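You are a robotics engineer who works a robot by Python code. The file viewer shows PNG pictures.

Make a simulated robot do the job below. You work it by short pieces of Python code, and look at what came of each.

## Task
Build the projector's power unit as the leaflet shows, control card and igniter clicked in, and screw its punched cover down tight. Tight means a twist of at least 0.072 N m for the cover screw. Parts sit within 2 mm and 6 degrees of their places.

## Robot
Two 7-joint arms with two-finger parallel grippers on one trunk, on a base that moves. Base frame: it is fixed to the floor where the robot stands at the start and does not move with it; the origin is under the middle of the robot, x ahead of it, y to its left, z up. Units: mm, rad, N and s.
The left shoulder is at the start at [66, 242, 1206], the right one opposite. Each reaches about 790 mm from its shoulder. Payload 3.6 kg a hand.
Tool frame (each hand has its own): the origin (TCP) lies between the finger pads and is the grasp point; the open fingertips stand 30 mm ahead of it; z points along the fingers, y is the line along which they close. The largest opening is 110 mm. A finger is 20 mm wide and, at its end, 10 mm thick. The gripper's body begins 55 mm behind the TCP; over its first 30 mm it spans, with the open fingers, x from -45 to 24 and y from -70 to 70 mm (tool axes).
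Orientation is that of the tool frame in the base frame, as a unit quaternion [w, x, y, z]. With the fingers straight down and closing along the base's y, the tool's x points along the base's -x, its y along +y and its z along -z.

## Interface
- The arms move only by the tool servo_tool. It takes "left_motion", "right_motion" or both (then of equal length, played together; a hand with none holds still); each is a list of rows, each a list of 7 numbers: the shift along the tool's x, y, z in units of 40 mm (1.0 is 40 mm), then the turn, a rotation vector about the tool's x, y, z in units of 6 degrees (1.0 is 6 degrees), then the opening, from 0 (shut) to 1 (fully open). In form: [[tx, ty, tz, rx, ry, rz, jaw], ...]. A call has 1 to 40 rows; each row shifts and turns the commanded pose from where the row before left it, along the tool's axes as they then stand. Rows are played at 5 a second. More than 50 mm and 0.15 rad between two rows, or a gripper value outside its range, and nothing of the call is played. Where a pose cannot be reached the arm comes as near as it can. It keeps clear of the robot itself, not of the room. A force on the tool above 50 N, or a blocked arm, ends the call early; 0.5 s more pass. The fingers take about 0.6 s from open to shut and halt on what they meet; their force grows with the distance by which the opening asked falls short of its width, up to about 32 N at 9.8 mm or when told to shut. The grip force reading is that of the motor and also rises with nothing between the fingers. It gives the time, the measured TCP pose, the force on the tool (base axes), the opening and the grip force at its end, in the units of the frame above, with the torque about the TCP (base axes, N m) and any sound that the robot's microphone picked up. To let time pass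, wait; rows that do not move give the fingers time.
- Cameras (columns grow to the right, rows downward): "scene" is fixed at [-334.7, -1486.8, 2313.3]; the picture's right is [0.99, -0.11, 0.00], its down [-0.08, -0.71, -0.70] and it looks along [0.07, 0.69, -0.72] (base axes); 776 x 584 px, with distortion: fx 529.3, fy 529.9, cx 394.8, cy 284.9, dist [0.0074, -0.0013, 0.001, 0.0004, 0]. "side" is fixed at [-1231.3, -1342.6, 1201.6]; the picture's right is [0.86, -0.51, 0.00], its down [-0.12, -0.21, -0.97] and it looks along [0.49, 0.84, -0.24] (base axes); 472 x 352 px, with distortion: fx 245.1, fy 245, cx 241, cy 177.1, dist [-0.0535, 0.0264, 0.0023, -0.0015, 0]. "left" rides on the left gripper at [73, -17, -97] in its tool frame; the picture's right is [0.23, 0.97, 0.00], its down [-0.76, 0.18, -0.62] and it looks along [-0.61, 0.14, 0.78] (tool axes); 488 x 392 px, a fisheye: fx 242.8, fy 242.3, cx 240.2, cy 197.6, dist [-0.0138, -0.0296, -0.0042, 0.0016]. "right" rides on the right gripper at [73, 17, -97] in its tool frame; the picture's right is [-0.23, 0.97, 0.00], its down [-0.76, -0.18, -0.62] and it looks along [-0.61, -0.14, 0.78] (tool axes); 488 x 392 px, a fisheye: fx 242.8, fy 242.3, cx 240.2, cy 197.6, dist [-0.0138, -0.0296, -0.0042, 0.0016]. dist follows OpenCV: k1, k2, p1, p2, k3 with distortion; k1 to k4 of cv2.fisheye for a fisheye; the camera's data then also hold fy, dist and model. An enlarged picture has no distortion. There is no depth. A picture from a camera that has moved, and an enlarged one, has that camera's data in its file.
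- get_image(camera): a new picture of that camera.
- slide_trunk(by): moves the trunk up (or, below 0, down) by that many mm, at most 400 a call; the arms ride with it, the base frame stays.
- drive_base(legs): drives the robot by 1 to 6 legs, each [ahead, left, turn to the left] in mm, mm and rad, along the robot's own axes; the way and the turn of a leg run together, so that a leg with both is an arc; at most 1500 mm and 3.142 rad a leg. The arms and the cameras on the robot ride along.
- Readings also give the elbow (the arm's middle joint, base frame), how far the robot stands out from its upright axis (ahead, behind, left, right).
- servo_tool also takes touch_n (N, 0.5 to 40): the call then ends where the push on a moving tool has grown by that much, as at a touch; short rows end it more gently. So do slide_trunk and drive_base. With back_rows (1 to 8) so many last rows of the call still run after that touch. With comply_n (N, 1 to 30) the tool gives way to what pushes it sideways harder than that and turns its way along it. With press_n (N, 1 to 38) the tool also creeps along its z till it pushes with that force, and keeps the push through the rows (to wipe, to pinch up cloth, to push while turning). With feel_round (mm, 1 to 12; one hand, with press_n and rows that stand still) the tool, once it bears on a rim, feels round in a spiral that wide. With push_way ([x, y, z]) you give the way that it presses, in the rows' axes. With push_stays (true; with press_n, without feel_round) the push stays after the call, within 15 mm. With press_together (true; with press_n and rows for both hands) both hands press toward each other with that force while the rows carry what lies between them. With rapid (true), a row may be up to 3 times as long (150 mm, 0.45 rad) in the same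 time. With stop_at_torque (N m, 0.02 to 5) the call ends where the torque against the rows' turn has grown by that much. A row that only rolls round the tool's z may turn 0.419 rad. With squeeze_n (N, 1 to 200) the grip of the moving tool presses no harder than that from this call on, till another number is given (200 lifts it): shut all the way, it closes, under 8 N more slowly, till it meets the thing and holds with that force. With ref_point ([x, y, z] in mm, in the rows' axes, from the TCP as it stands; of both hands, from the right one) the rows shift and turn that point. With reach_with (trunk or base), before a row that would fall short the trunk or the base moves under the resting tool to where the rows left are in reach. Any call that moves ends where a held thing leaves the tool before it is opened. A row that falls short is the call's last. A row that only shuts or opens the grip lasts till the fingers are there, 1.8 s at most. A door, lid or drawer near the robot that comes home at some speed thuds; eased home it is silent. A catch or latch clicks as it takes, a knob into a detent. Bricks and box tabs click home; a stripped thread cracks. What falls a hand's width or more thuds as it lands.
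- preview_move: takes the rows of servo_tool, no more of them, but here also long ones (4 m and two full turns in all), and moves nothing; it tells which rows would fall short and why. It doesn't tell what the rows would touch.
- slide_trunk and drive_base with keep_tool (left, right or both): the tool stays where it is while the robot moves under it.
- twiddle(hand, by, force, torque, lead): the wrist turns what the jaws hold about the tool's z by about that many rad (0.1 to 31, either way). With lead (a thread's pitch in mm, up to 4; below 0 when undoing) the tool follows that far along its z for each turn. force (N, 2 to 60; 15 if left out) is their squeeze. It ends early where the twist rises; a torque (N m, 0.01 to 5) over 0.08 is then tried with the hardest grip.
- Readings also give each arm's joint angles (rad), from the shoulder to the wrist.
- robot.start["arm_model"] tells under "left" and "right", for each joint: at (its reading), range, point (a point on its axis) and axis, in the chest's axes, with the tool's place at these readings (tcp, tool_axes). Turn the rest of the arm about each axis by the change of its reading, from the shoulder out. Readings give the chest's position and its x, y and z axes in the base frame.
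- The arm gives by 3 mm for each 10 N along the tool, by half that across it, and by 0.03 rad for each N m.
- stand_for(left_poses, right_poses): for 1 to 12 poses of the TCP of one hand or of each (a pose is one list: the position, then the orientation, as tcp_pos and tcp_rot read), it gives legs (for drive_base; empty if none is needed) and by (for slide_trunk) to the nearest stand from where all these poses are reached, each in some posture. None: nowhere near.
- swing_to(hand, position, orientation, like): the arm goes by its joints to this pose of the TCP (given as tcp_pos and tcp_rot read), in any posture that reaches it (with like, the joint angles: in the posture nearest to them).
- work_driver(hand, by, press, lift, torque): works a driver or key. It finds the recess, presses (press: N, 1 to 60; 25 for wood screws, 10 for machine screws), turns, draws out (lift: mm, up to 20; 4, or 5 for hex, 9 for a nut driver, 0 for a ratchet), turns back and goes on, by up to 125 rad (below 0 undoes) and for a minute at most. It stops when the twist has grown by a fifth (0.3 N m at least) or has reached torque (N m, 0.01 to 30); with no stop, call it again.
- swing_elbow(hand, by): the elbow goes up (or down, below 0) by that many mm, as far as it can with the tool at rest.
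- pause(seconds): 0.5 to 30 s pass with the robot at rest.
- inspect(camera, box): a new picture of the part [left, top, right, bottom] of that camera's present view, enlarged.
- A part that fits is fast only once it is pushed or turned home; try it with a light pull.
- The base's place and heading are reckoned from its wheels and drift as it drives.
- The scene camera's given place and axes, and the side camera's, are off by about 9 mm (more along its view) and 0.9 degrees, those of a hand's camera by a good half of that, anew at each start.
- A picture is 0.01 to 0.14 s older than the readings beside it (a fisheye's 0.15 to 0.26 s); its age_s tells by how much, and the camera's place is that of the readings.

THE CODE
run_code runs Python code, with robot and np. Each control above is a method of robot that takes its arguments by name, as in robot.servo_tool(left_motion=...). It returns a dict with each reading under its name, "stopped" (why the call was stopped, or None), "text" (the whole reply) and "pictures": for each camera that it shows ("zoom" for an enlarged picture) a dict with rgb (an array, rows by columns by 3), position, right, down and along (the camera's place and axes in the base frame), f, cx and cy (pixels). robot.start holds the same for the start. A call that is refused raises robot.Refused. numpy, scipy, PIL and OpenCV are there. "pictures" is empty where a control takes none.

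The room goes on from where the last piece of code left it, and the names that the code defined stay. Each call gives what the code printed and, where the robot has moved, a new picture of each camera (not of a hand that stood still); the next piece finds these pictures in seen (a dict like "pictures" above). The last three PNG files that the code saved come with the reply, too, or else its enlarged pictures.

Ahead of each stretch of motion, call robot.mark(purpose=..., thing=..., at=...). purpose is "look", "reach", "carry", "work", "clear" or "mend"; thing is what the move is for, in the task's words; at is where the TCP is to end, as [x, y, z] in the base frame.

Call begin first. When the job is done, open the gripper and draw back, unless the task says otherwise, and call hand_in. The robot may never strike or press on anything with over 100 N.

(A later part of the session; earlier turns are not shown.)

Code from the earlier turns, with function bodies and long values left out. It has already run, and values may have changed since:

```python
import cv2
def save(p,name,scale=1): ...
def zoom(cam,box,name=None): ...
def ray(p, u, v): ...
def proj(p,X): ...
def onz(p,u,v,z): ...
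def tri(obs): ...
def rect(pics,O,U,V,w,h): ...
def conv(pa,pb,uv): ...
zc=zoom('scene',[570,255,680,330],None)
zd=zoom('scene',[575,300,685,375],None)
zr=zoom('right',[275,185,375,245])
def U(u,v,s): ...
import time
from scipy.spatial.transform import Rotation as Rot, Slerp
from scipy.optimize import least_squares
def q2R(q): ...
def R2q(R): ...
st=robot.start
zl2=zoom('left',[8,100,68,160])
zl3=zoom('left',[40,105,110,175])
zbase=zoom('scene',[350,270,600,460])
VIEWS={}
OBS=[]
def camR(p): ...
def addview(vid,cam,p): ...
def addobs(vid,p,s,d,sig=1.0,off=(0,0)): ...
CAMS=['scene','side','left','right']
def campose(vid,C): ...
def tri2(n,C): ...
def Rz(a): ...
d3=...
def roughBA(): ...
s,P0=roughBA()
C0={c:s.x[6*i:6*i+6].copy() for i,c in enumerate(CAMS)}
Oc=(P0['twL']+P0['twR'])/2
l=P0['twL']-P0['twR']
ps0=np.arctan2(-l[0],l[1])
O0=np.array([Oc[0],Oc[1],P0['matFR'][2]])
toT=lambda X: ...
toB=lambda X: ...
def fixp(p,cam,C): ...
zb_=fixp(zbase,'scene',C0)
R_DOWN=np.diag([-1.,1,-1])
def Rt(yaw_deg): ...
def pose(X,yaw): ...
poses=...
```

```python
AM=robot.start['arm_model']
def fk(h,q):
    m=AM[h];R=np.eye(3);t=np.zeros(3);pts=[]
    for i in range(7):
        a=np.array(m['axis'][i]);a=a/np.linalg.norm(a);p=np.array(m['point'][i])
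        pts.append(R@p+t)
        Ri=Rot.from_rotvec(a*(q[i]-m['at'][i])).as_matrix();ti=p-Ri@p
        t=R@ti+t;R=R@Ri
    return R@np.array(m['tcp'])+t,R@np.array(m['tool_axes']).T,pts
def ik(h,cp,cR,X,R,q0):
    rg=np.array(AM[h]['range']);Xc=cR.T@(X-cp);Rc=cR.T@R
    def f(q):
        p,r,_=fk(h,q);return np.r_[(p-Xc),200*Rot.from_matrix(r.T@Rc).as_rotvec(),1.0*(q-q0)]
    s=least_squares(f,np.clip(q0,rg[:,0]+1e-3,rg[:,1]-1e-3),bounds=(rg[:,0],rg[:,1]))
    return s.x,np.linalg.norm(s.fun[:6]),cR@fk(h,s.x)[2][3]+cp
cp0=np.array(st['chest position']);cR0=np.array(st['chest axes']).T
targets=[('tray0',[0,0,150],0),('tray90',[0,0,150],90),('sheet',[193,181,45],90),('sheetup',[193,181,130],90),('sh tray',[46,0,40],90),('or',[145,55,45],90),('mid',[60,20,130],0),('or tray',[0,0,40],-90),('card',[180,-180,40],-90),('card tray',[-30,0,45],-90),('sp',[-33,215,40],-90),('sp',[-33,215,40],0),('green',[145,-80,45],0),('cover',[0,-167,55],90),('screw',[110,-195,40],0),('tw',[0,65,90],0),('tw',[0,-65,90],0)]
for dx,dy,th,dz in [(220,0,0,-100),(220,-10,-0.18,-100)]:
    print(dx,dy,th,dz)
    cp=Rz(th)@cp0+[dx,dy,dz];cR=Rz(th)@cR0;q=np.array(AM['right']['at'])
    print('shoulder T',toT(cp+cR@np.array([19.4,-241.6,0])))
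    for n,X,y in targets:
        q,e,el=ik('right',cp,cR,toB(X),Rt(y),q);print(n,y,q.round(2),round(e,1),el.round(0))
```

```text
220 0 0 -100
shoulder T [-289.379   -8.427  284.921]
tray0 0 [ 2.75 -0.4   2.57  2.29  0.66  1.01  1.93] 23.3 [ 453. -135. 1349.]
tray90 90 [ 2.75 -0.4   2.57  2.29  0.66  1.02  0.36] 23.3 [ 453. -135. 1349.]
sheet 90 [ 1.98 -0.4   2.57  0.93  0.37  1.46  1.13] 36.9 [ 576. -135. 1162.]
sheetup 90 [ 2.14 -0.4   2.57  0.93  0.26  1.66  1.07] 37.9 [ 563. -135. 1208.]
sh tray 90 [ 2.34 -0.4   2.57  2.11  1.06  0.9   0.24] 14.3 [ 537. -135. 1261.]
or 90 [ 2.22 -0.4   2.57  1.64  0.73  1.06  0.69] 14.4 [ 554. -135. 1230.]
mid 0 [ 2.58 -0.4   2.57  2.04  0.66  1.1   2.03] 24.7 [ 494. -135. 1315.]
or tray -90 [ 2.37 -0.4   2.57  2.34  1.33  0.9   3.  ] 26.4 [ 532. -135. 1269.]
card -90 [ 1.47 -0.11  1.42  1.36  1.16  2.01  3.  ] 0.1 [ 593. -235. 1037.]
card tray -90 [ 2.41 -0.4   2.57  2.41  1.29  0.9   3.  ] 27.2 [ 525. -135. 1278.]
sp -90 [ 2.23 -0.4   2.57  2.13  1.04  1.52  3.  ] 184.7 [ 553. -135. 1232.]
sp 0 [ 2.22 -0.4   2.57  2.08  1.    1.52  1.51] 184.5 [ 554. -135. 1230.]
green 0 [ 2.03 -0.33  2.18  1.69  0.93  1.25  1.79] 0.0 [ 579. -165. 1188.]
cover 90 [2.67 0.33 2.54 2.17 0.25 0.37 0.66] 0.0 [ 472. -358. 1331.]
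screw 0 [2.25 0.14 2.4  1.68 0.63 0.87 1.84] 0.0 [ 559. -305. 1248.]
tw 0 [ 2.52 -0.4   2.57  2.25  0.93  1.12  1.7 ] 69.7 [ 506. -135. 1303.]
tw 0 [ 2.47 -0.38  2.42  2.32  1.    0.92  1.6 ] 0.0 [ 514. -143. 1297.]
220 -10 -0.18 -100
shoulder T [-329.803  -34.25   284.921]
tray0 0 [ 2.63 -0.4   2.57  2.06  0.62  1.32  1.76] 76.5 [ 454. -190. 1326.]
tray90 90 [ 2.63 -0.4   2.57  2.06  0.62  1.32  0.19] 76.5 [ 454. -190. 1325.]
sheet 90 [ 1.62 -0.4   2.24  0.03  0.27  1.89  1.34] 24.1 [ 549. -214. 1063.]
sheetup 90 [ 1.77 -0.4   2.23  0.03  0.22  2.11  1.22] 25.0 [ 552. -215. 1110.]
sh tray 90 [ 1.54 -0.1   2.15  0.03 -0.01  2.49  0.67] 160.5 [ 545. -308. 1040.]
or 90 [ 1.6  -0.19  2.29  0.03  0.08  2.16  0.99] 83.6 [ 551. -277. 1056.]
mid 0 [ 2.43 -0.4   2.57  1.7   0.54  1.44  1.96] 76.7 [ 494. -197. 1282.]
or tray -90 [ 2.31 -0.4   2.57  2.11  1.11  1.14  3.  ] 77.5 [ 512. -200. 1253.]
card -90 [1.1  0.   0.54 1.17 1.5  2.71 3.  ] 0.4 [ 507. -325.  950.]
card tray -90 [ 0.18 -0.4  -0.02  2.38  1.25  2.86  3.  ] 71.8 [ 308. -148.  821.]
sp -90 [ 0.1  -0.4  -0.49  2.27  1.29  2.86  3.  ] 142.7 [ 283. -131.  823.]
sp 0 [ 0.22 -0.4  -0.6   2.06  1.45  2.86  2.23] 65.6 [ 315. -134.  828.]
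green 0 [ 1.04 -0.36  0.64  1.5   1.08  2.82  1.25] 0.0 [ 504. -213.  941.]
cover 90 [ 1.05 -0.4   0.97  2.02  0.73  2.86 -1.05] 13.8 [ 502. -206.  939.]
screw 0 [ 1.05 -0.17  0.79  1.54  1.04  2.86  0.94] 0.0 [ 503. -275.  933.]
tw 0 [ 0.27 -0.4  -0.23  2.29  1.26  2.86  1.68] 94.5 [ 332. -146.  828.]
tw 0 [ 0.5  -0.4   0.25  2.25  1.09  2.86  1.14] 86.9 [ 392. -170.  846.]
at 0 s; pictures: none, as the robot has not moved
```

```python
def un(v): v=np.array(v,float);return v/np.linalg.norm(v)
def rot(a,t):
    K=np.array([[0,-a[2],a[1]],[a[2],0,-a[0]],[-a[1],a[0],0]]);return np.eye(3)+np.sin(t)*K+(1-np.cos(t))*K@K
def cr(a,b): return np.array([a[1]*b[2]-a[2]*b[1],a[2]*b[0]-a[0]*b[2],a[0]*b[1]-a[1]*b[0]])
def sub1(a,p,q):
    p=p-a*(a@p);q=q-a*(a@q);return np.arctan2(a@cr(p,q),p@q)
def three(a1,a2,a3,R):
    p=a3;q=R@a3;c=a1@a2
    al=(c*(a2@p)-a1@q)/(c*c-1);be=(c*(a1@q)-a2@p)/(c*c-1);n=cr(a1,a2)
    g2=(1-al*al-be*be-2*al*be*c)/(n@n)
    if g2<0: return []
    out=[]
    for sg in(1,-1):
        z=al*a1+be*a2+sg*np.sqrt(g2)*n
        t2=sub1(a2,p,z);t1=sub1(a1,z,q)
        M=(rot(a1,t1)@rot(a2,t2)).T@R;v=un(cr(a3,a2));out.append(np.array([t1,t2,sub1(a3,v,M@v)]))
    return out
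wrap=lambda q:(q+np.pi)%(2*np.pi)-np.pi
def allik(h,cp,cR,X,R,n=48):
    m=AM[h];A=[un(a) for a in m['axis']];Pn=np.array(m['point']);at=np.array(m['at']);rg=np.array(m['range'])
    S,E,W=Pn[1],Pn[3],Pn[5];T0=np.array(m['tool_axes']).T;u_,_,v_=np.linalg.svd(T0);T0=u_@v_
    Rc=cR.T@R;Wd=cR.T@(X-cp)+Rc@T0.T@(W-np.array(m['tcp']))
    l1,l2=np.linalg.norm(E-S),np.linalg.norm(W-E);d=np.linalg.norm(Wd-S)
    if d>=l1+l2: return []
    bend=lambda d:np.arccos((d*d-l1*l1-l2*l2)/(2*l1*l2))
    d4=bend(d)-bend(np.linalg.norm(W-S));R4=rot(A[3],d4);W1=E+R4@(W-E)
    a=un(W1-S);b=un(Wd-S);R0=rot(un(cr(a,b)),np.arccos(np.clip(a@b,-1,1)));out=[]
    for ph in np.linspace(-np.pi,np.pi,n,endpoint=False):
        Rs=rot(b,ph)@R0
        for t in three(A[0],A[1],A[2],Rs):
            q123=wrap(t+at[:3])
            if (q123<rg[:3,0]).any() or (q123>rg[:3,1]).any(): continue
            for w in three(A[4],A[5],A[6],(Rs@R4).T@Rc@T0.T):
                q=np.r_[q123,at[3]+d4,wrap(w+at[4:])]
                mg=np.minimum(q-rg[:,0],rg[:,1]-q).min()
                if mg>0: out.append((mg,q,cR@(S+Rs@(E-S))+cp))
    return out
targets=[('tray90',[0,0,130],90),('sheet',[193,181,45],90),('sheetup',[193,181,120],90),('sh tray',[46,0,40],90),('or',[145,55,45],90),('or tray',[0,0,40],-90),('or tray up',[0,0,110],-90),('card',[180,-180,40],90),('card tray',[-30,0,45],90),('sp',[-33,215,40],90),('spup',[-33,215,110],90),('green',[145,-80,45],90),('cover',[0,-167,55],90),('screw',[110,-195,40],90),('tw',[0,65,90],90)]
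res=[]
for th in (0,0.3,0.6,0.9):
  for a_ in (-400,-360):
    for l_ in (250,330,410,490):
        b=toB([a_,l_,0]);cp=Rz(th)@cp0+[b[0],b[1],-100];cR=Rz(th)@cR0;ms=[]
        for n,X,y in targets:
            so=[s for s in allik('right',cp,cR,toB(X),Rt(y),24) if s[1][2]>0.3 and s[1][5]>0.5]
            ms.append(max([s[0] for s in so]) if so else -1)
        print(th,a_,l_,toT(cp+cR@np.array([19.4,-241.6,0])).round(0),np.round(ms,2))
print(toT([0,0,0]))
```

```text
0 -400 250 [-290.   24.  285.] [ 0.19 -1.   -1.    0.38  0.14  0.2   0.18  0.46  0.09 -1.   -1.    0.35
  0.39  0.46  0.19]
0 -400 330 [-290.  104.  285.] [0.14 0.01 0.05 0.44 0.29 0.11 0.08 0.65 0.16 0.02 0.14 0.43 0.52 0.62
 0.19]
0 -400 410 [-290.  184.  285.] [0.36 0.13 0.19 0.41 0.38 0.36 0.32 0.43 0.3  0.08 0.06 0.55 0.71 0.85
 0.27]
0 -400 490 [-290.  264.  285.] [ 0.49  0.21  0.24  0.49  0.44  0.44  0.45 -1.    0.51  0.09  0.07  0.79
  0.95 -1.    0.39]
0 -360 250 [-250.   24.  285.] [ 0.04 -1.   -1.    0.23  0.19  0.06  0.04  0.44 -1.   -1.   -1.    0.45
  0.28  0.42  0.04]
0 -360 330 [-250.  104.  285.] [ 0.12  0.02  0.11  0.14  0.36  0.13  0.11  0.61  0.02 -1.    0.01  0.47
  0.5   0.6   0.04]
0 -360 410 [-250.  184.  285.] [ 0.27  0.2   0.28  0.37  0.33  0.28  0.26  0.85  0.18 -1.   -1.    0.61
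  0.73  0.82  0.13]
0 -360 490 [-250.  264.  285.] [ 0.48  0.31  0.38  0.5   0.53  0.49  0.46 -1.    0.4  -1.   -1.    0.73
  0.94  0.63  0.29]
0.3 -400 250 [-228.   66.  285.] [-1.    0.23  0.32  0.17  0.53  0.01 -1.    0.73 -1.    0.04 -1.    0.47
  0.33  0.73 -1.  ]
0.3 -400 330 [-228.  146.  285.] [ 0.12  0.41  0.5   0.28  0.4   0.13  0.11  0.94  0.04 -1.   -1.    0.67
  0.58  0.9   0.  ]
0.3 -400 410 [-228.  226.  285.] [ 0.31  0.48  0.5   0.46  0.52  0.32  0.3   0.73  0.24 -1.   -1.    0.86
  0.88  0.88  0.14]
0.3 -400 490 [-228.  306.  285.] [ 0.56  0.45  0.46  0.69  0.71  0.57  0.55 -1.    0.49 -1.   -1.    0.92
  0.88 -1.    0.34]
0.3 -360 250 [-188.   66.  285.] [-1.    0.26  0.36  0.03  0.14 -1.   -1.    0.69 -1.   -1.   -1.    0.48
  0.23  0.63 -1.  ]
0.3 -360 330 [-188.  146.  285.] [-1.    0.44  0.53  0.15  0.37  0.01 -1.    0.92 -1.   -1.   -1.    0.65
  0.49  0.88 -1.  ]
0.3 -360 410 [-188.  226.  285.] [ 0.2   0.28  0.31  0.34  0.51  0.22  0.2   0.9   0.14 -1.   -1.    0.84
  0.8   0.86  0.02]
0.3 -360 490 [-188.  306.  285.] [ 0.46  0.45  0.42  0.58  0.7   0.47  0.46 -1.    0.41 -1.   -1.    0.9
  0.88  0.63  0.24]
0.6 -400 250 [-182.  125.  285.] [-1.    0.3   0.33  0.09  0.37 -1.   -1.    0.85 -1.   -1.   -1.    0.58
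  0.4   0.8  -1.  ]
0.6 -400 330 [-182.  205.  285.] [ 0.13  0.46  0.45  0.26  0.47  0.14  0.12  0.82  0.07 -1.   -1.    0.8
  0.7   0.87 -1.  ]
0.6 -400 410 [-182.  285.  285.] [ 0.37  0.59  0.58  0.49  0.64  0.39  0.37  0.54  0.32 -1.   -1.    0.87
  0.99  0.81  0.16]
0.6 -400 490 [-182.  365.  285.] [ 0.67  0.72  0.71  0.78  0.85  0.68  0.66 -1.    0.62 -1.   -1.    0.9
  0.32 -1.    0.42]
0.6 -360 250 [-142.  125.  285.] [-1.    0.24  0.38 -1.    0.22 -1.   -1.    0.83 -1.   -1.   -1.    0.44
  0.32  0.68 -1.  ]
0.6 -360 330 [-142.  205.  285.] [ 0.04  0.37  0.36  0.15  0.32  0.05  0.03  0.87 -1.   -1.   -1.    0.66
  0.63  0.85 -1.  ]
0.6 -360 410 [-142.  285.  285.] [ 0.3   0.43  0.42  0.4   0.5   0.31  0.29  0.84  0.26 -1.   -1.    0.86
  0.88  0.77  0.07]
0.6 -360 490 [-142.  365.  285.] [ 0.6   0.56  0.55  0.69  0.74  0.61  0.59 -1.    0.56 -1.   -1.    0.83
  0.22 -1.    0.34]
0.9 -400 250 [-155.  195.  285.] [ 0.04  0.42  0.41  0.16  0.35  0.05  0.03  0.87 -1.   -1.   -1.    0.67
  0.61  0.99 -1.  ]
0.9 -400 330 [-155.  275.  285.] [ 0.29  0.47  0.46  0.4   0.52  0.3   0.28  0.6   0.24 -1.   -1.    0.94
  0.02  0.73  0.07]
0.9 -400 410 [-155.  355.  285.] [ 0.58  0.59  0.58  0.68  0.75  0.59  0.57 -1.    0.54 -1.   -1.    0.97
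  0.7  -1.    0.33]
0.9 -400 490 [-155.  435.  285.] [-1.    0.78  0.77  0.29  0.96 -1.   -1.   -1.    0.01  0.06  0.04  0.4
 -1.   -1.    0.63]
0.9 -360 250 [-115.  195.  285.] [-1.    0.26  0.25  0.06  0.21 -1.   -1.    0.92 -1.   -1.   -1.    0.55
  0.55  0.88 -1.  ]
0.9 -360 330 [-115.  275.  285.] [ 0.22  0.32  0.31  0.31  0.39  0.23  0.21  0.72  0.19 -1.   -1.    0.83
  0.52  0.44 -1.  ]
0.9 -360 410 [-115.  355.  285.] [ 0.52  0.44  0.43  0.6   0.63  0.53  0.51 -1.    0.29 -1.   -1.    0.73
  0.67  0.43  0.26]
0.9 -360 490 [-115.  435.  285.] [ 0.77  0.64  0.63  0.    0.93  0.09  0.26 -1.    0.55 -1.   -1.    0.72
 -1.   -1.    0.57]
[-615.431  177.655 -820.641]
at 0 s; pictures: none, as the robot has not moved
```

```python
print([t[0] for t in targets])
for h,sg in(('right',-1),('left',1)):
  for th in (-0.18,0,) if h=='right' else (-0.18,-0.4):
    for a_ in (-400,-370):
      for l_ in ((60,140,220) if h=='right' else (-140,-60,20,130)):
        b=toB([a_,l_,0]);cp=Rz(th)@cp0+[b[0],b[1],-100];cR=Rz(th)@cR0;ms=[]
        for n,X,y in targets:
            so=[s for s in allik(h,cp,cR,toB(X),Rt(y),24) if s[1][2]<-0.3 and s[1][5]<-0.5]
            ms.append(max([s[0] for s in so]) if so else -1)
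        print(h,th,a_,l_,toT(cp+cR@np.array([19.4,sg*241.6,0])).round(0),' '.join('%5.2f'%m for m in ms))
for h,l_ in (('right',140),('left',-60)):
  b=toB([-380,l_,0]);th=0 if h=='right' else -0.18;cp=Rz(th)@cp0+[b[0],b[1],-100];cR=Rz(th)@cR0
  for s_ in allik(h,cp,cR,toB([0,0,60]),Rt(0),16): print(h,round(s_[0],2),s_[1].round(2),toT(s_[2]).round(0))
```

```text
['tray90', 'sheet', 'sheetup', 'sh tray', 'or', 'or tray', 'or tray up', 'card', 'card tray', 'sp', 'spup', 'green', 'cover', 'screw', 'tw']
right -0.18 -400 60 [-333. -182.  285.]  0.54 -1.00 -1.00  0.73  0.50  0.55  0.54  0.84  0.44  0.14  0.15  0.82  0.36  0.84  0.63
right -0.18 -400 140 [-333. -102.  285.]  0.41  0.11  0.13  0.61  0.73  0.42  0.41  0.84  0.31  0.41  0.41  0.83  0.38  0.84  0.51
right -0.18 -400 220 [-333.  -22.  285.]  0.35  0.47  0.48  0.55  0.82  0.32  0.35  0.84  0.25  0.57  0.55  0.83  0.48  0.84  0.39
right -0.18 -370 60 [-303. -182.  285.]  0.43 -1.00 -1.00  0.61  0.55  0.44  0.43  0.84  0.34  0.14  0.14  0.82  0.24  0.70  0.59
right -0.18 -370 140 [-303. -102.  285.]  0.30  0.28  0.29  0.49  0.79  0.31  0.29  0.84  0.20  0.40  0.40  0.83  0.26  0.75  0.40
right -0.18 -370 220 [-303.  -22.  285.]  0.24  0.56  0.56  0.43  0.82  0.25  0.23  0.84  0.13  0.47  0.45  0.83  0.37  0.84  0.27
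right 0 -400 60 [-290. -166.  285.]  0.36  0.19  0.20  0.54  0.80  0.37  0.35  0.84  0.27  0.37  0.37  0.83  0.19  0.65  0.50
right 0 -400 140 [-290.  -86.  285.]  0.24  0.56  0.57  0.42  0.82  0.25  0.23  0.84  0.14  0.62  0.61  0.80  0.23  0.71  0.32
right 0 -400 220 [-290.   -6.  285.]  0.19  0.81  0.63  0.38  0.82  0.20  0.18  0.85  0.09  0.39  0.37  0.83  0.35  0.84  0.21
right 0 -370 60 [-260. -166.  285.]  0.26  0.33  0.34  0.43  0.82  0.27  0.25  0.83  0.17  0.35  0.35  0.71  0.08  0.52  0.41
right 0 -370 140 [-260.  -86.  285.]  0.13  0.63  0.62  0.31  0.77  0.14  0.12  0.84  0.03  0.55  0.53  0.66  0.12  0.58  0.22
right 0 -370 220 [-260.   -6.  285.]  0.08  0.82  0.62  0.26  0.69  0.09  0.07  0.84 -1.00  0.30  0.28  0.69  0.25  0.71  0.10
left -0.18 -400 -140 [-334.  101.  285.]  0.42  0.50  0.43  0.31  0.26  0.43  0.41  0.16  0.31  0.12  0.01  0.17  0.53  0.21  0.36
left -0.18 -400 -60 [-334.  181.  285.]  0.54  0.39  0.37  0.41  0.14  0.56  0.54 -1.00  0.44  0.16  0.19  0.18  0.30 -1.00  0.42
left -0.18 -400 20 [-334.  261.  285.]  0.57  0.33  0.29  0.44  0.19  0.58  0.57 -1.00  0.58  0.25  0.23  0.02  0.01 -1.00  0.52
left -0.18 -400 130 [-334.  371.  285.]  0.22  0.23  0.19  0.18  0.07  0.22  0.22 -1.00  0.23  0.39  0.37 -1.00 -1.00 -1.00  0.43
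left -0.18 -370 -140 [-304.  101.  285.]  0.30  0.42  0.36  0.41  0.19  0.31  0.30  0.17  0.20  0.10 -1.00  0.29  0.56  0.32  0.24
left -0.18 -370 -60 [-304.  181.  285.]  0.44  0.33  0.35  0.52  0.27  0.45  0.43 -1.00  0.34  0.13  0.12  0.24  0.30  0.11  0.32
left -0.18 -370 20 [-304.  261.  285.]  0.56  0.25  0.22  0.55  0.28  0.58  0.58 -1.00  0.55  0.14  0.12  0.09  0.03 -1.00  0.46
left -0.18 -370 130 [-304.  371.  285.]  0.22  0.19  0.21  0.21  0.16  0.23  0.23 -1.00  0.22  0.28  0.27 -1.00 -1.00 -1.00  0.44
left -0.4 -400 -140 [-283.   81.  285.]  0.20  0.41  0.33  0.39  0.12  0.21  0.20  0.20  0.10  0.17  0.15  0.25  0.53  0.40  0.15
left -0.4 -400 -60 [-283.  161.  285.]  0.32  0.23  0.21  0.50  0.19  0.33  0.32  0.10  0.23 -1.00 -1.00  0.34  0.58  0.35  0.21
left -0.4 -400 20 [-283.  241.  285.]  0.51  0.21  0.19  0.59  0.27  0.52  0.51 -1.00  0.43  0.05  0.03  0.28  0.32  0.06  0.35
left -0.4 -400 130 [-283.  351.  285.]  0.51  0.16  0.25  0.49  0.32  0.51  0.51 -1.00  0.50  0.18  0.16 -1.00 -1.00 -1.00  0.64
left -0.4 -370 -140 [-253.   81.  285.]  0.09  0.36  0.28  0.27  0.14  0.11  0.09  0.33  0.00  0.08  0.06  0.36  0.44  0.52  0.04
left -0.4 -370 -60 [-253.  161.  285.]  0.22  0.17  0.16  0.39  0.29  0.23  0.22  0.20  0.14 -1.00 -1.00  0.40  0.57  0.44  0.10
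left -0.4 -370 20 [-253.  241.  285.]  0.42  0.16  0.23  0.57  0.38  0.43  0.41 -1.00  0.34 -1.00 -1.00  0.42  0.31  0.16  0.25
left -0.4 -370 130 [-253.  351.  285.]  0.49  0.28  0.35  0.51  0.38  0.50  0.49 -1.00  0.48  0.08  0.06  0.07 -1.00 -1.00  0.55
right 0.16 [ 1.77  0.96 -1.78  2.35  2.01 -1.72  2.1 ] [ -28. -285.  292.]
right 0.16 [ 1.77  0.96 -1.78  2.35 -2.18  1.72 -2.1 ] [ -28. -285.  292.]
right 0.16 [ 1.17  0.92 -1.12  2.35  2.18 -2.26  2.33] [ -43. -280.  190.]
right 0.16 [ 1.17  0.92 -1.12  2.35 -2.6   2.26 -2.44] [ -43. -280.  190.]
right 0.16 [ 2.25  0.79 -2.34  2.35  1.95 -1.25  1.93] [ -26. -252.  390.]
right 0.16 [ 2.25  0.79 -2.34  2.35 -1.88  1.25 -1.9 ] [ -26. -252.  390.]
right 0.16 [-0.89  2.35  0.8   2.35  1.95 -1.25  1.93] [ -26. -252.  390.]
right 0.16 [-0.89  2.35  0.8   2.35 -1.88  1.25 -1.9 ] [ -26. -252.  390.]
left 0.47 [ 1.32  0.4  -1.28  2.04  2.17 -2.33  2.41] [-35. 279. 181.]
left 0.17 [ 1.32  0.4  -1.28  2.04 -2.69  2.33 -2.45] [-35. 279. 181.]
left 0.47 [ 1.67  0.44 -1.65  2.04  2.07 -1.81  2.17] [-19. 288. 273.]
left 0.47 [ 1.67  0.44 -1.65  2.04 -2.21  1.81 -2.1 ] [-19. 288. 273.]
left 0.47 [ 2.    0.35 -2.01  2.04  2.08 -1.36  1.98] [-22. 265. 364.]
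left 0.47 [ 2.    0.35 -2.01  2.04 -1.84  1.36 -1.93] [-22. 265. 364.]
left 0.26 [ 2.28  0.17 -2.31  2.04  2.19 -0.95  1.75] [-43. 215. 439.]
left 0.26 [ 2.28  0.17 -2.31  2.04 -1.46  0.95 -1.9 ] [-43. 215. 439.]
left 0.02 [ 2.49 -0.07 -2.55  2.04  2.52 -0.61  1.35] [-79. 144. 489.]
left 0.02 [ 2.49 -0.07 -2.55  2.04 -0.94  0.61 -2.1 ] [-79. 144. 489.]
at 0 s; pictures: none, as the robot has not moved
```

```python
b=toB([-392,-150,0]);x,y,hd=st['robot x, y, heading']
th=ps0-hd
v=Rz(hd+th/2).T@np.array([b[0]-x,b[1]-y,0])/np.sinc(th/2/np.pi)
cp=Rz(ps0)@cp0+[b[0],b[1],-100];cR=Rz(ps0)@cR0
for n,X,y_ in targets:
    so=[s for s in allik('left',cp,cR,toB(X),Rt(-y_),24) if s[1][2]<-0.3 and s[1][5]<-0.5]
    print(n,round(max([s[0] for s in so]),2) if so else None,end='; ')
print(v,th)
endp=Rz(th)@(np.array(st['left_tcp_pos'])-[x,y,0])+[b[0],b[1],0]
robot.mark(purpose='reach',thing='power unit parts on the bench',at=[float(k) for k in endp])
r=robot.drive_base(legs=[[float(v[0]),float(v[1]),float(th)]])
print(r['text'])
```

```text
tray90 0.37; sheet 0.83; sheetup 0.64; sh tray 0.57; or 0.84; or tray 0.38; or tray up 0.37; card 0.29; card tray 0.27; sp 0.3; spup 0.28; green 0.7; cover 0.59; screw 0.41; tw 0.32; [ 197.566 -348.982    0.   ] -0.18661598028434584
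time: 3.3
left_tcp_pos: [576.0, -389.0, 1133.0]
left_tcp_rot: [0.0, 0.089, 0.996, 0.0]
left_force: [-0.4, -0.4, 0.2]
left_wrist_torque: [-0.03, 0.05, 0.03]
left_finger_gap: 110.0
left_gripper_force: 0.1
left_joint angles: [2.238, 0.374, -1.806, 1.85, 2.567, -1.707, 1.902]
left_elbow: [544.5, -103.5, 1353.0]
right_tcp_pos: [295.2, -957.2, 1094.1]
right_tcp_rot: [-0.001, 0.091, 0.996, 0.0]
right_force: [-0.7, 0.2, 0.5]
right_wrist_torque: [0.02, -0.04, -0.01]
right_finger_gap: 110.1
right_gripper_force: 0.1
right_joint angles: [1.778, 0.119, 1.353, 2.039, 0.668, 2.135, 0.229]
right_elbow: [473.1, -735.4, 1236.0]
trunk travel left (down, up): [-321.0, 442.0]
robot x, y, heading: [162.9, -365.6, -0.186]
stands out: [464.0, 322.0, 390.0, 627.0]
chest position: [210.1, -376.3, 1207.9]
chest axes: [[0.9754, -0.1783, -0.1298], [0.1799, 0.9837, 0.0005], [0.1276, -0.0238, 0.9915]]
at 3 s; pictures: scene, right, left, side
```

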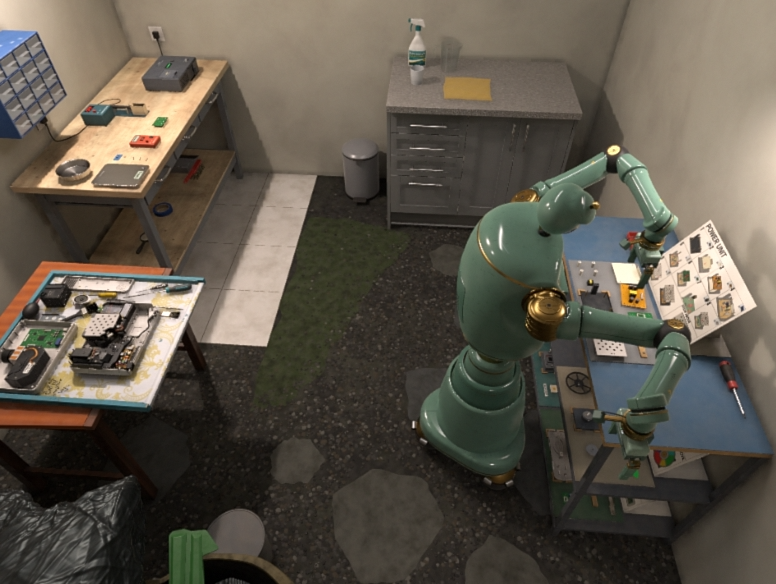

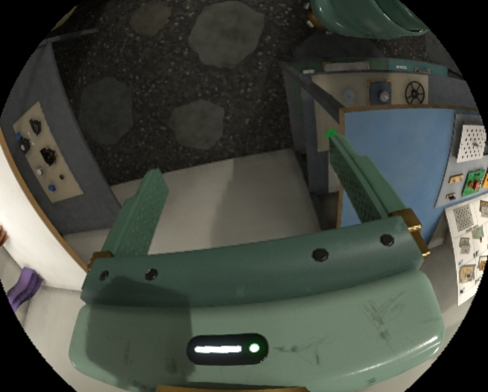

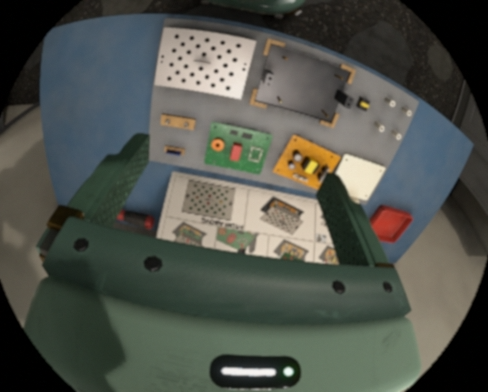

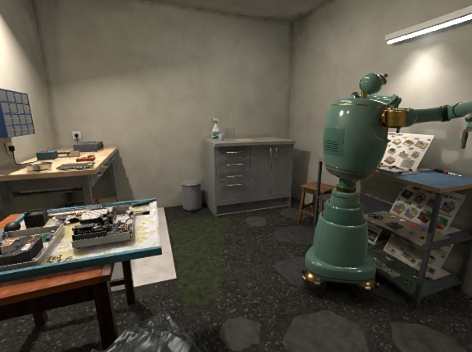

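```python
LAST=r
V={}
def capture(vid,cam='left',region=(100,10,440,260),step=66,size=72,r=None):
    tiles=[]
    us=np.arange(region[0],region[2]-size+step,step);vs=np.arange(region[1],region[3]-size+step,step)
    for v0 in vs:
        for u0 in us:
            u0=min(u0,region[2]-size);v0=min(v0,region[3]-size)
            try: tiles.append(zoom(cam,[int(u0),int(v0),int(u0+size),int(v0+size)]))
            except robot.Refused as e: print('ref',u0,v0,e)
    r=r or LAST
    V[vid]=dict(cam=cam,tiles=tiles,pos=np.array(tiles[0]['position'],float),R=camR(tiles[0]))
    if cam in('left','right'): V[vid].update(tcp=np.array(r[cam+'_tcp_pos']),q=np.array(r[cam+'_tcp_rot']),gap=r[cam+'_finger_gap'])
    sp=np.ptp([t['position'] for t in tiles],axis=0)
    if sp.max()>0.05: print('camera moved in capture',sp)
    return V[vid]
def sample(vid,D):
    # D: (...,3) directions in camera frame
    out=np.zeros(D.shape[:-1]+(3,),np.float32);best=np.zeros(D.shape[:-1],np.float32)
    z=np.maximum(D[...,2],1e-6);x=D[...,0]/z;y=D[...,1]/z
    for t in V[vid]['tiles']:
        u=(t['cx']+t['f']*x).astype(np.float32);v=(t['cy']+t['f']*y).astype(np.float32)
        H,W=t['rgb'].shape[:2]
        m=np.minimum(np.minimum(u,W-1-u),np.minimum(v,H-1-v))
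        w=np.where(m>1,np.minimum(m,25)*t['f']+m*0.01,0)
        k=w>best
        if k.any():
            im=cv2.remap(t['rgb'],u,v,cv2.INTER_CUBIC);out[k]=im[k];best[k]=w[k]
    return out
POSE={}
def vpose(vid):
    if vid in POSE: return POSE[vid]
    v=V[vid];c=CC[v['cam']]
    return v['pos']+v['R']@c[:3],v['R']@Rot.from_rotvec(c[3:]/1000).as_matrix()
CC={k:v.copy() for k,v in C0.items()}
def ortho(vid,a0,a1,l0,l1,z,res=0.2,grid=10,gamma=0.7):
    # picture: up = +a, left = +l
    A,Lq=np.meshgrid(np.arange(a1,a0,-res),np.arange(l1,l0,-res),indexing='ij')
    X=np.stack([A,Lq,np.full_like(A,z)],-1)@Rz(ps0).T+O0
    o,R=vpose(vid);im=sample(vid,(X-o)@R)
    im=(255*(im/255)**gamma).clip(0,255).astype(np.uint8)
    if grid:
        for a in np.arange(np.ceil(a0/grid)*grid,a1,grid):
            y=int(round((a1-a)/res));cv2.line(im,(0,y),(8,y),(255,255,0),1);cv2.putText(im,'%d'%a,(10,y+4),0,0.4,(255,255,0),1)
        for l in np.arange(np.ceil(l0/grid)*grid,l1,grid):
            x=int(round((l1-l)/res));cv2.line(im,(x,0),(x,8),(255,255,0),1);cv2.putText(im,'%d'%l,(x-10,20),0,0.4,(255,255,0),1)
    return im
t=time.time();capture('L1',region=(140,15,425,215));print(time.time()-t,[t['f'] for t in V['L1']['tiles']])
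save(ortho('L1',-80,230,-260,260,10,0.27,20),'a.png')
```

```text
7.206602573394775 [843.8, 1003.1, 831.5, 540.2, 304.7, 1286.6, 1419.0, 1277.0, 884.8, 770.8, 1472.7, 1605.3, 1455.1, 1073.5, 962.4]
at 3 s; pictures: a.png
```

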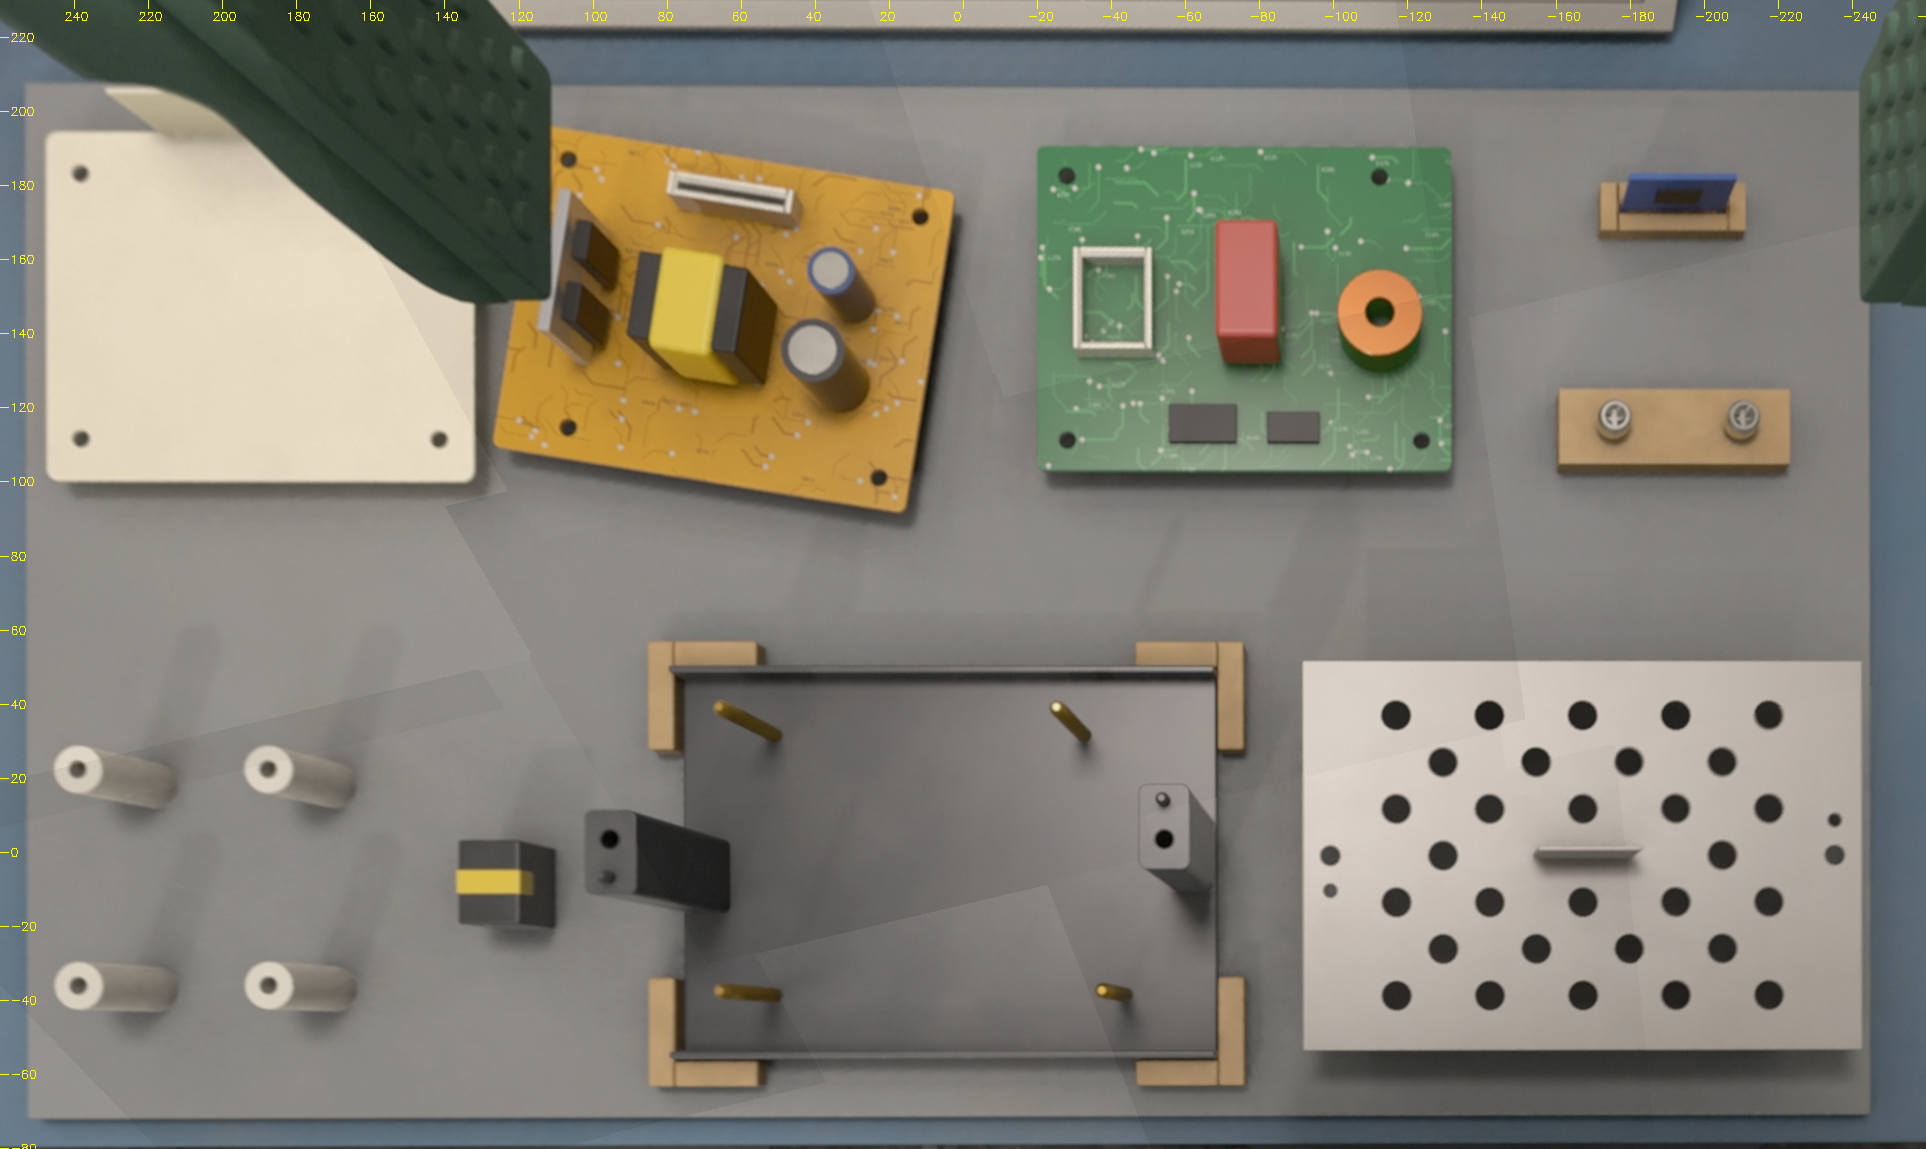

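```python
robot.mark(purpose='reach',thing='insulating sheet',at=[576.0,-389.0,1033.0])
r=LAST=robot.slide_trunk(by=-100)
print(r['text'])
capture('L2',region=(120,15,450,240),step=60,size=66)
save(ortho('L2',-80,230,-260,260,10,0.27,20),'a.png')
```

```text
time: 5.1
left_tcp_pos: [573.3, -389.0, 1033.8]
left_tcp_rot: [0.001, 0.089, 0.996, 0.0]
left_force: [-1.0, 0.4, 0.2]
left_wrist_torque: [0.01, -0.02, -0.02]
left_finger_gap: 110.0
left_gripper_force: 0.0
left_joint angles: [2.457, 0.372, -1.874, 1.977, 2.594, -1.574, 1.904]
left_elbow: [563.0, -105.5, 1280.9]
right_tcp_pos: [293.6, -955.6, 994.4]
right_tcp_rot: [0.001, 0.09, 0.996, -0.001]
right_force: [-0.5, 0.8, 0.2]
right_wrist_torque: [-0.03, -0.01, 0.0]
right_finger_gap: 110.1
right_gripper_force: 0.0
right_joint angles: [1.85, 0.192, 1.316, 2.096, 0.634, 2.19, 0.061]
right_elbow: [499.6, -759.3, 1126.2]
trunk travel left (down, up): [-221.0, 542.0]
robot x, y, heading: [162.7, -365.4, -0.186]
stands out: [467.0, 322.0, 393.0, 627.0]
chest position: [244.0, -380.0, 1108.4]
chest axes: [[0.9581, -0.1751, -0.2268], [0.1798, 0.9837, 0.0], [0.2231, -0.0407, 0.974]]
at 5 s; pictures: scene, right, left, side, a.png
```

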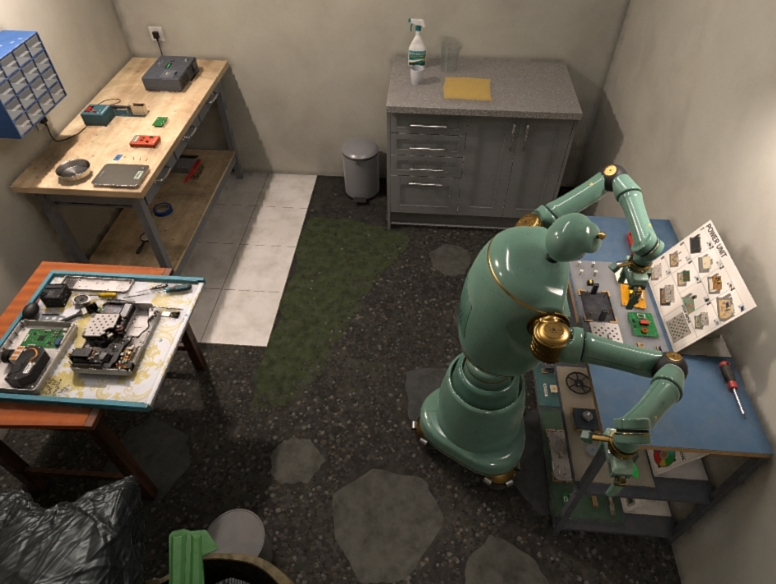

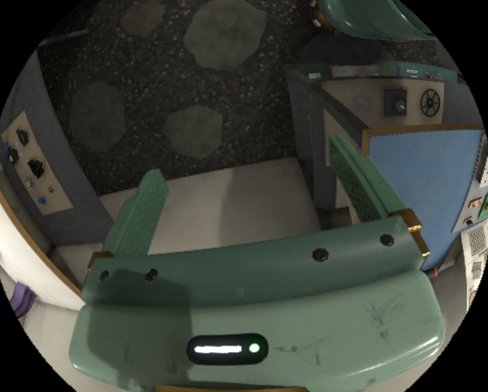

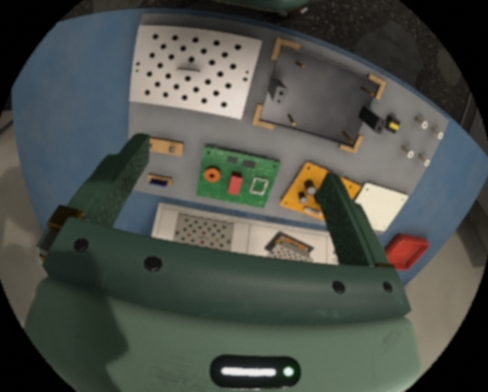

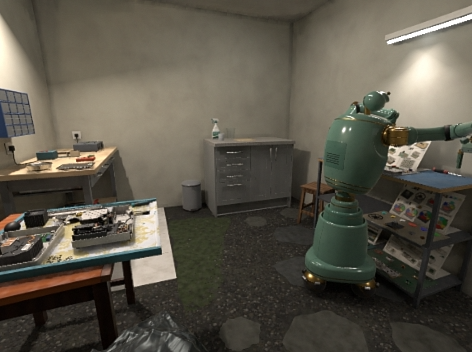

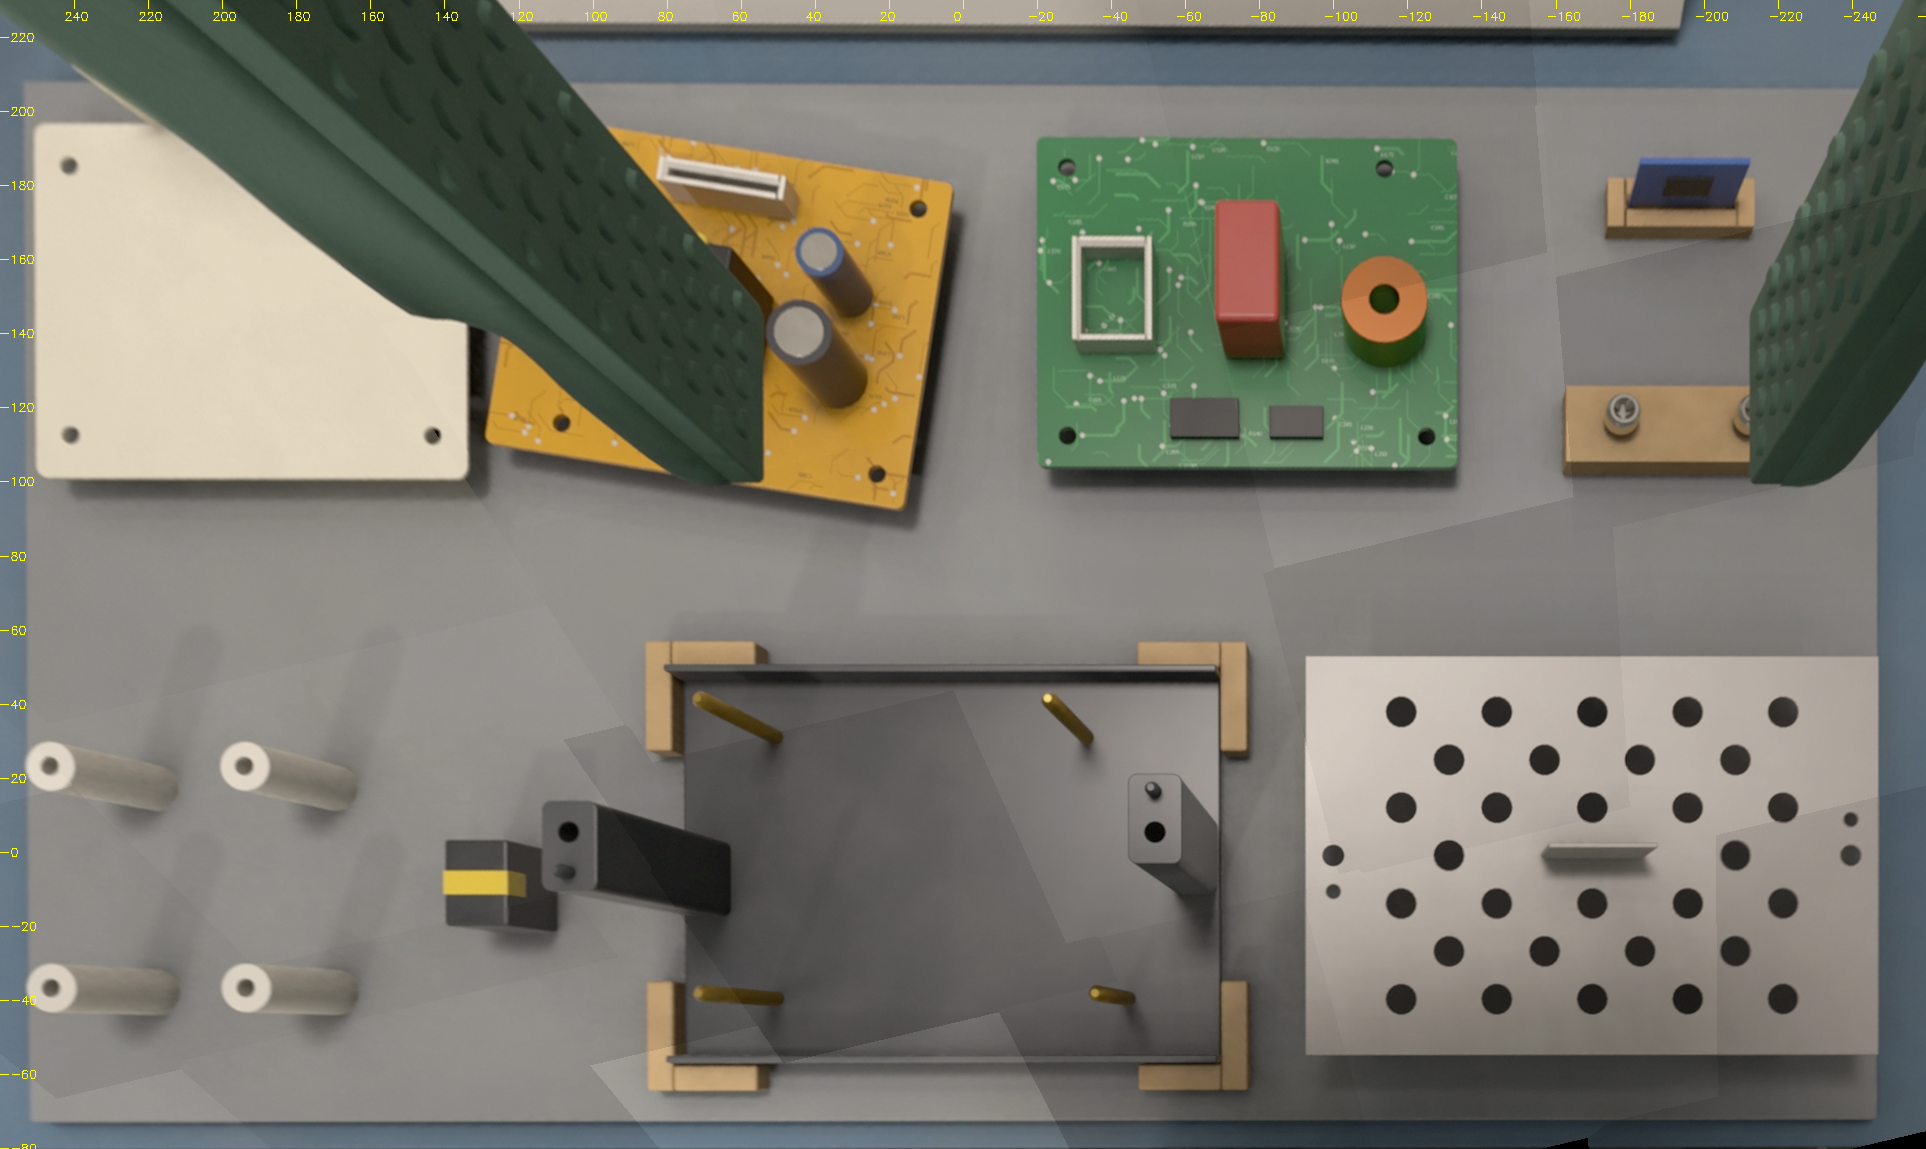

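```python
from scipy import ndimage as ndi
V['S0']=dict(cam='scene',tiles=[zc,zd],pos=np.array(zc['position']),R=camR(zc))
V['L0']=dict(cam='left',tiles=[zl2,zl3],pos=np.array(zl2['position']),R=camR(zl2),pre=True)
V['R0']=dict(cam='right',tiles=[zr],pos=np.array(zr['position']),R=camR(zr),pre=True)
F={}  # name -> [pos in base frame, radius]
for i,a in enumerate(range(-36,37,12)):
    for j,l in enumerate((-48,-24,0,24,48) if i%2==0 else (-36,-12,12,36)):
        if a==0 and abs(l)<20: continue
        F['c%d%d'%(i,j)]=[toB([a,-167.6+l,23.7]),3.7]
for n,rr in dict(chL=2.55,chR=2.55,cpL=1.75,cpR=1.75,gFL=2.35,gFR=2.35,gBR=2.35,oBL=2.35,oBR=2.35,twL=2.2,twR=2.2,tor=3.7,spFL=2.2,spFR=2.2,spBL=2.2,spBR=2.2).items(): F[n]=[P0[n].copy(),rr]
zcf=fixp(zc,'scene',C0)
for n,(u,v) in dict(shFL=(633,186),shFR=(706,424),shBL=(884,198),shBR=(955,409),gBL=(1121,897),oFL=(1042,781),oFR=(1012,528)).items(): F[n]=[onz(zcf,*U(u,v,2),O0[2]+10.4),2.3]
def patch(vid,X,half,res,Rp=None):
    Rp=Rz(ps0) if Rp is None else Rp
    g=np.arange(-half,half+1e-6,res);A,B=np.meshgrid(g,g,indexing='ij')
    o,R=vpose(vid);W=X+A[...,None]*Rp[:,0]+B[...,None]*Rp[:,1]
    return sample(vid,(W-o)@R),g
def circle(vid,X,r,search=1.5,Rp=None,sign=1,band=0.55):
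    # dark disc (sign=1) or bright disc (sign=-1); returns centre on the plane, radius, rms, patch
    Rp=Rz(ps0) if Rp is None else Rp
    res=0.06;half=round((r+search+1.4)/res)*res
    im,g=patch(vid,X,half,res,Rp)
    if (im.sum(-1)==0).mean()>0.02: return None
    G=im.mean(-1)*sign
    n=int((r+0.9)/res);yy,xx=np.mgrid[-n:n+1,-n:n+1]*res;d=np.hypot(xx,yy)
    ring=((d>r+0.1)&(d<r+0.9));inn=((d<r-0.1)&(d>r-1.0))
    T=(ring/ring.sum()-inn/inn.sum()).astype(np.float32)
    S=cv2.filter2D(G,-1,T);S[np.hypot(*np.meshgrid(g,g))>search]=-1e9
    i,j=np.unravel_index(S.argmax(),S.shape);c=np.array([g[i],g[j]]);con=S.max()
    Gs=ndi.gaussian_filter(G,1.2);rr=r
    for it in range(2):
        th=np.linspace(0,2*np.pi,64,endpoint=False);t=np.arange(-band,band,0.02)
        px=c[0]+np.cos(th)[:,None]*(rr+t);py=c[1]+np.sin(th)[:,None]*(rr+t)
        pr=ndi.map_coordinates(Gs,[(px+half)/res,(py+half)/res],order=3,mode='nearest')
        gr=np.gradient(pr,axis=1);k=gr.argmax(1);e=np.stack([px[range(64),k],py[range(64),k]],1)
        s=least_squares(lambda p:np.hypot(*(e-p[:2]).T)-p[2],[c[0],c[1],rr],loss='cauchy',f_scale=0.05)
        c=s.x[:2];rr=float(np.clip(s.x[2],r-0.4,r+0.4))
    rms=float(np.percentile(np.abs(s.fun),80))
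    vis=(255*(im/max(im.max(),1)).clip(0,1)**0.7).astype(np.uint8)
    for a in th[::2]:
        p=((c+s.x[2]*np.array([np.cos(a),np.sin(a)])+half)/res).round().astype(int)
        if 0<=p.min() and p.max()<len(g)-1: vis[p[0]:p[0]+2,p[1]:p[1]+2]=(255,0,0)
    return dict(X=X+c[0]*Rp[:,0]+c[1]*Rp[:,1],r=s.x[2],rms=rms,con=con,vis=vis[::-1,::-1],off=c)
def sheet_of(items,name,sz=150,cols=12):
    ims=[]
    for lab,v in items:
        v=cv2.resize(np.ascontiguousarray(v),(sz,sz),interpolation=cv2.INTER_AREA);cv2.putText(v,lab,(2,12),0,0.4,(255,255,0),1);ims.append(v)
    cols=min(cols,len(ims))
    while len(ims)%cols: ims.append(np.zeros((sz,sz,3),np.uint8))
    save(np.vstack([np.hstack(ims[i:i+cols]) for i in range(0,len(ims),cols)]),name)
OB={} # (vid,name)->(unit ray cam, sigma mm)
def setob(vid,n,X,sig):
    o,R=vpose(vid);OB[(vid,n)]=(un(R.T@(X-o)),sig)
def detect(vid,names=None,search=1.5,maxrms=0.12):
    items=[]
    for n in (names or F):
        if F[n][1] is None: continue
        c=circle(vid,F[n][0],F[n][1],search)
        OB.pop((vid,n),None)
        if c is None: continue
        ok=c['rms']<maxrms and abs(c['r']-F[n][1])<0.3 and c['con']>6
        if ok: setob(vid,n,c['X'],0.05+c['rms'])
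        if not(ok and n[0]=='c' and n[1].isdigit()): items.append(('%s%s %s %.2f %.2f'%('' if ok else 'X ',vid,n,c['r'],c['rms']),c['vis']))
    return items
it=detect('S0',search=1.5,maxrms=0.2)+detect('L0',maxrms=0.2)+detect('R0')+detect('L1',search=6)+detect('L2',search=6)
sheet_of(it,'a.png',150,13);print(len(OB))
```

```text
109
at 5 s; pictures: a.png
```

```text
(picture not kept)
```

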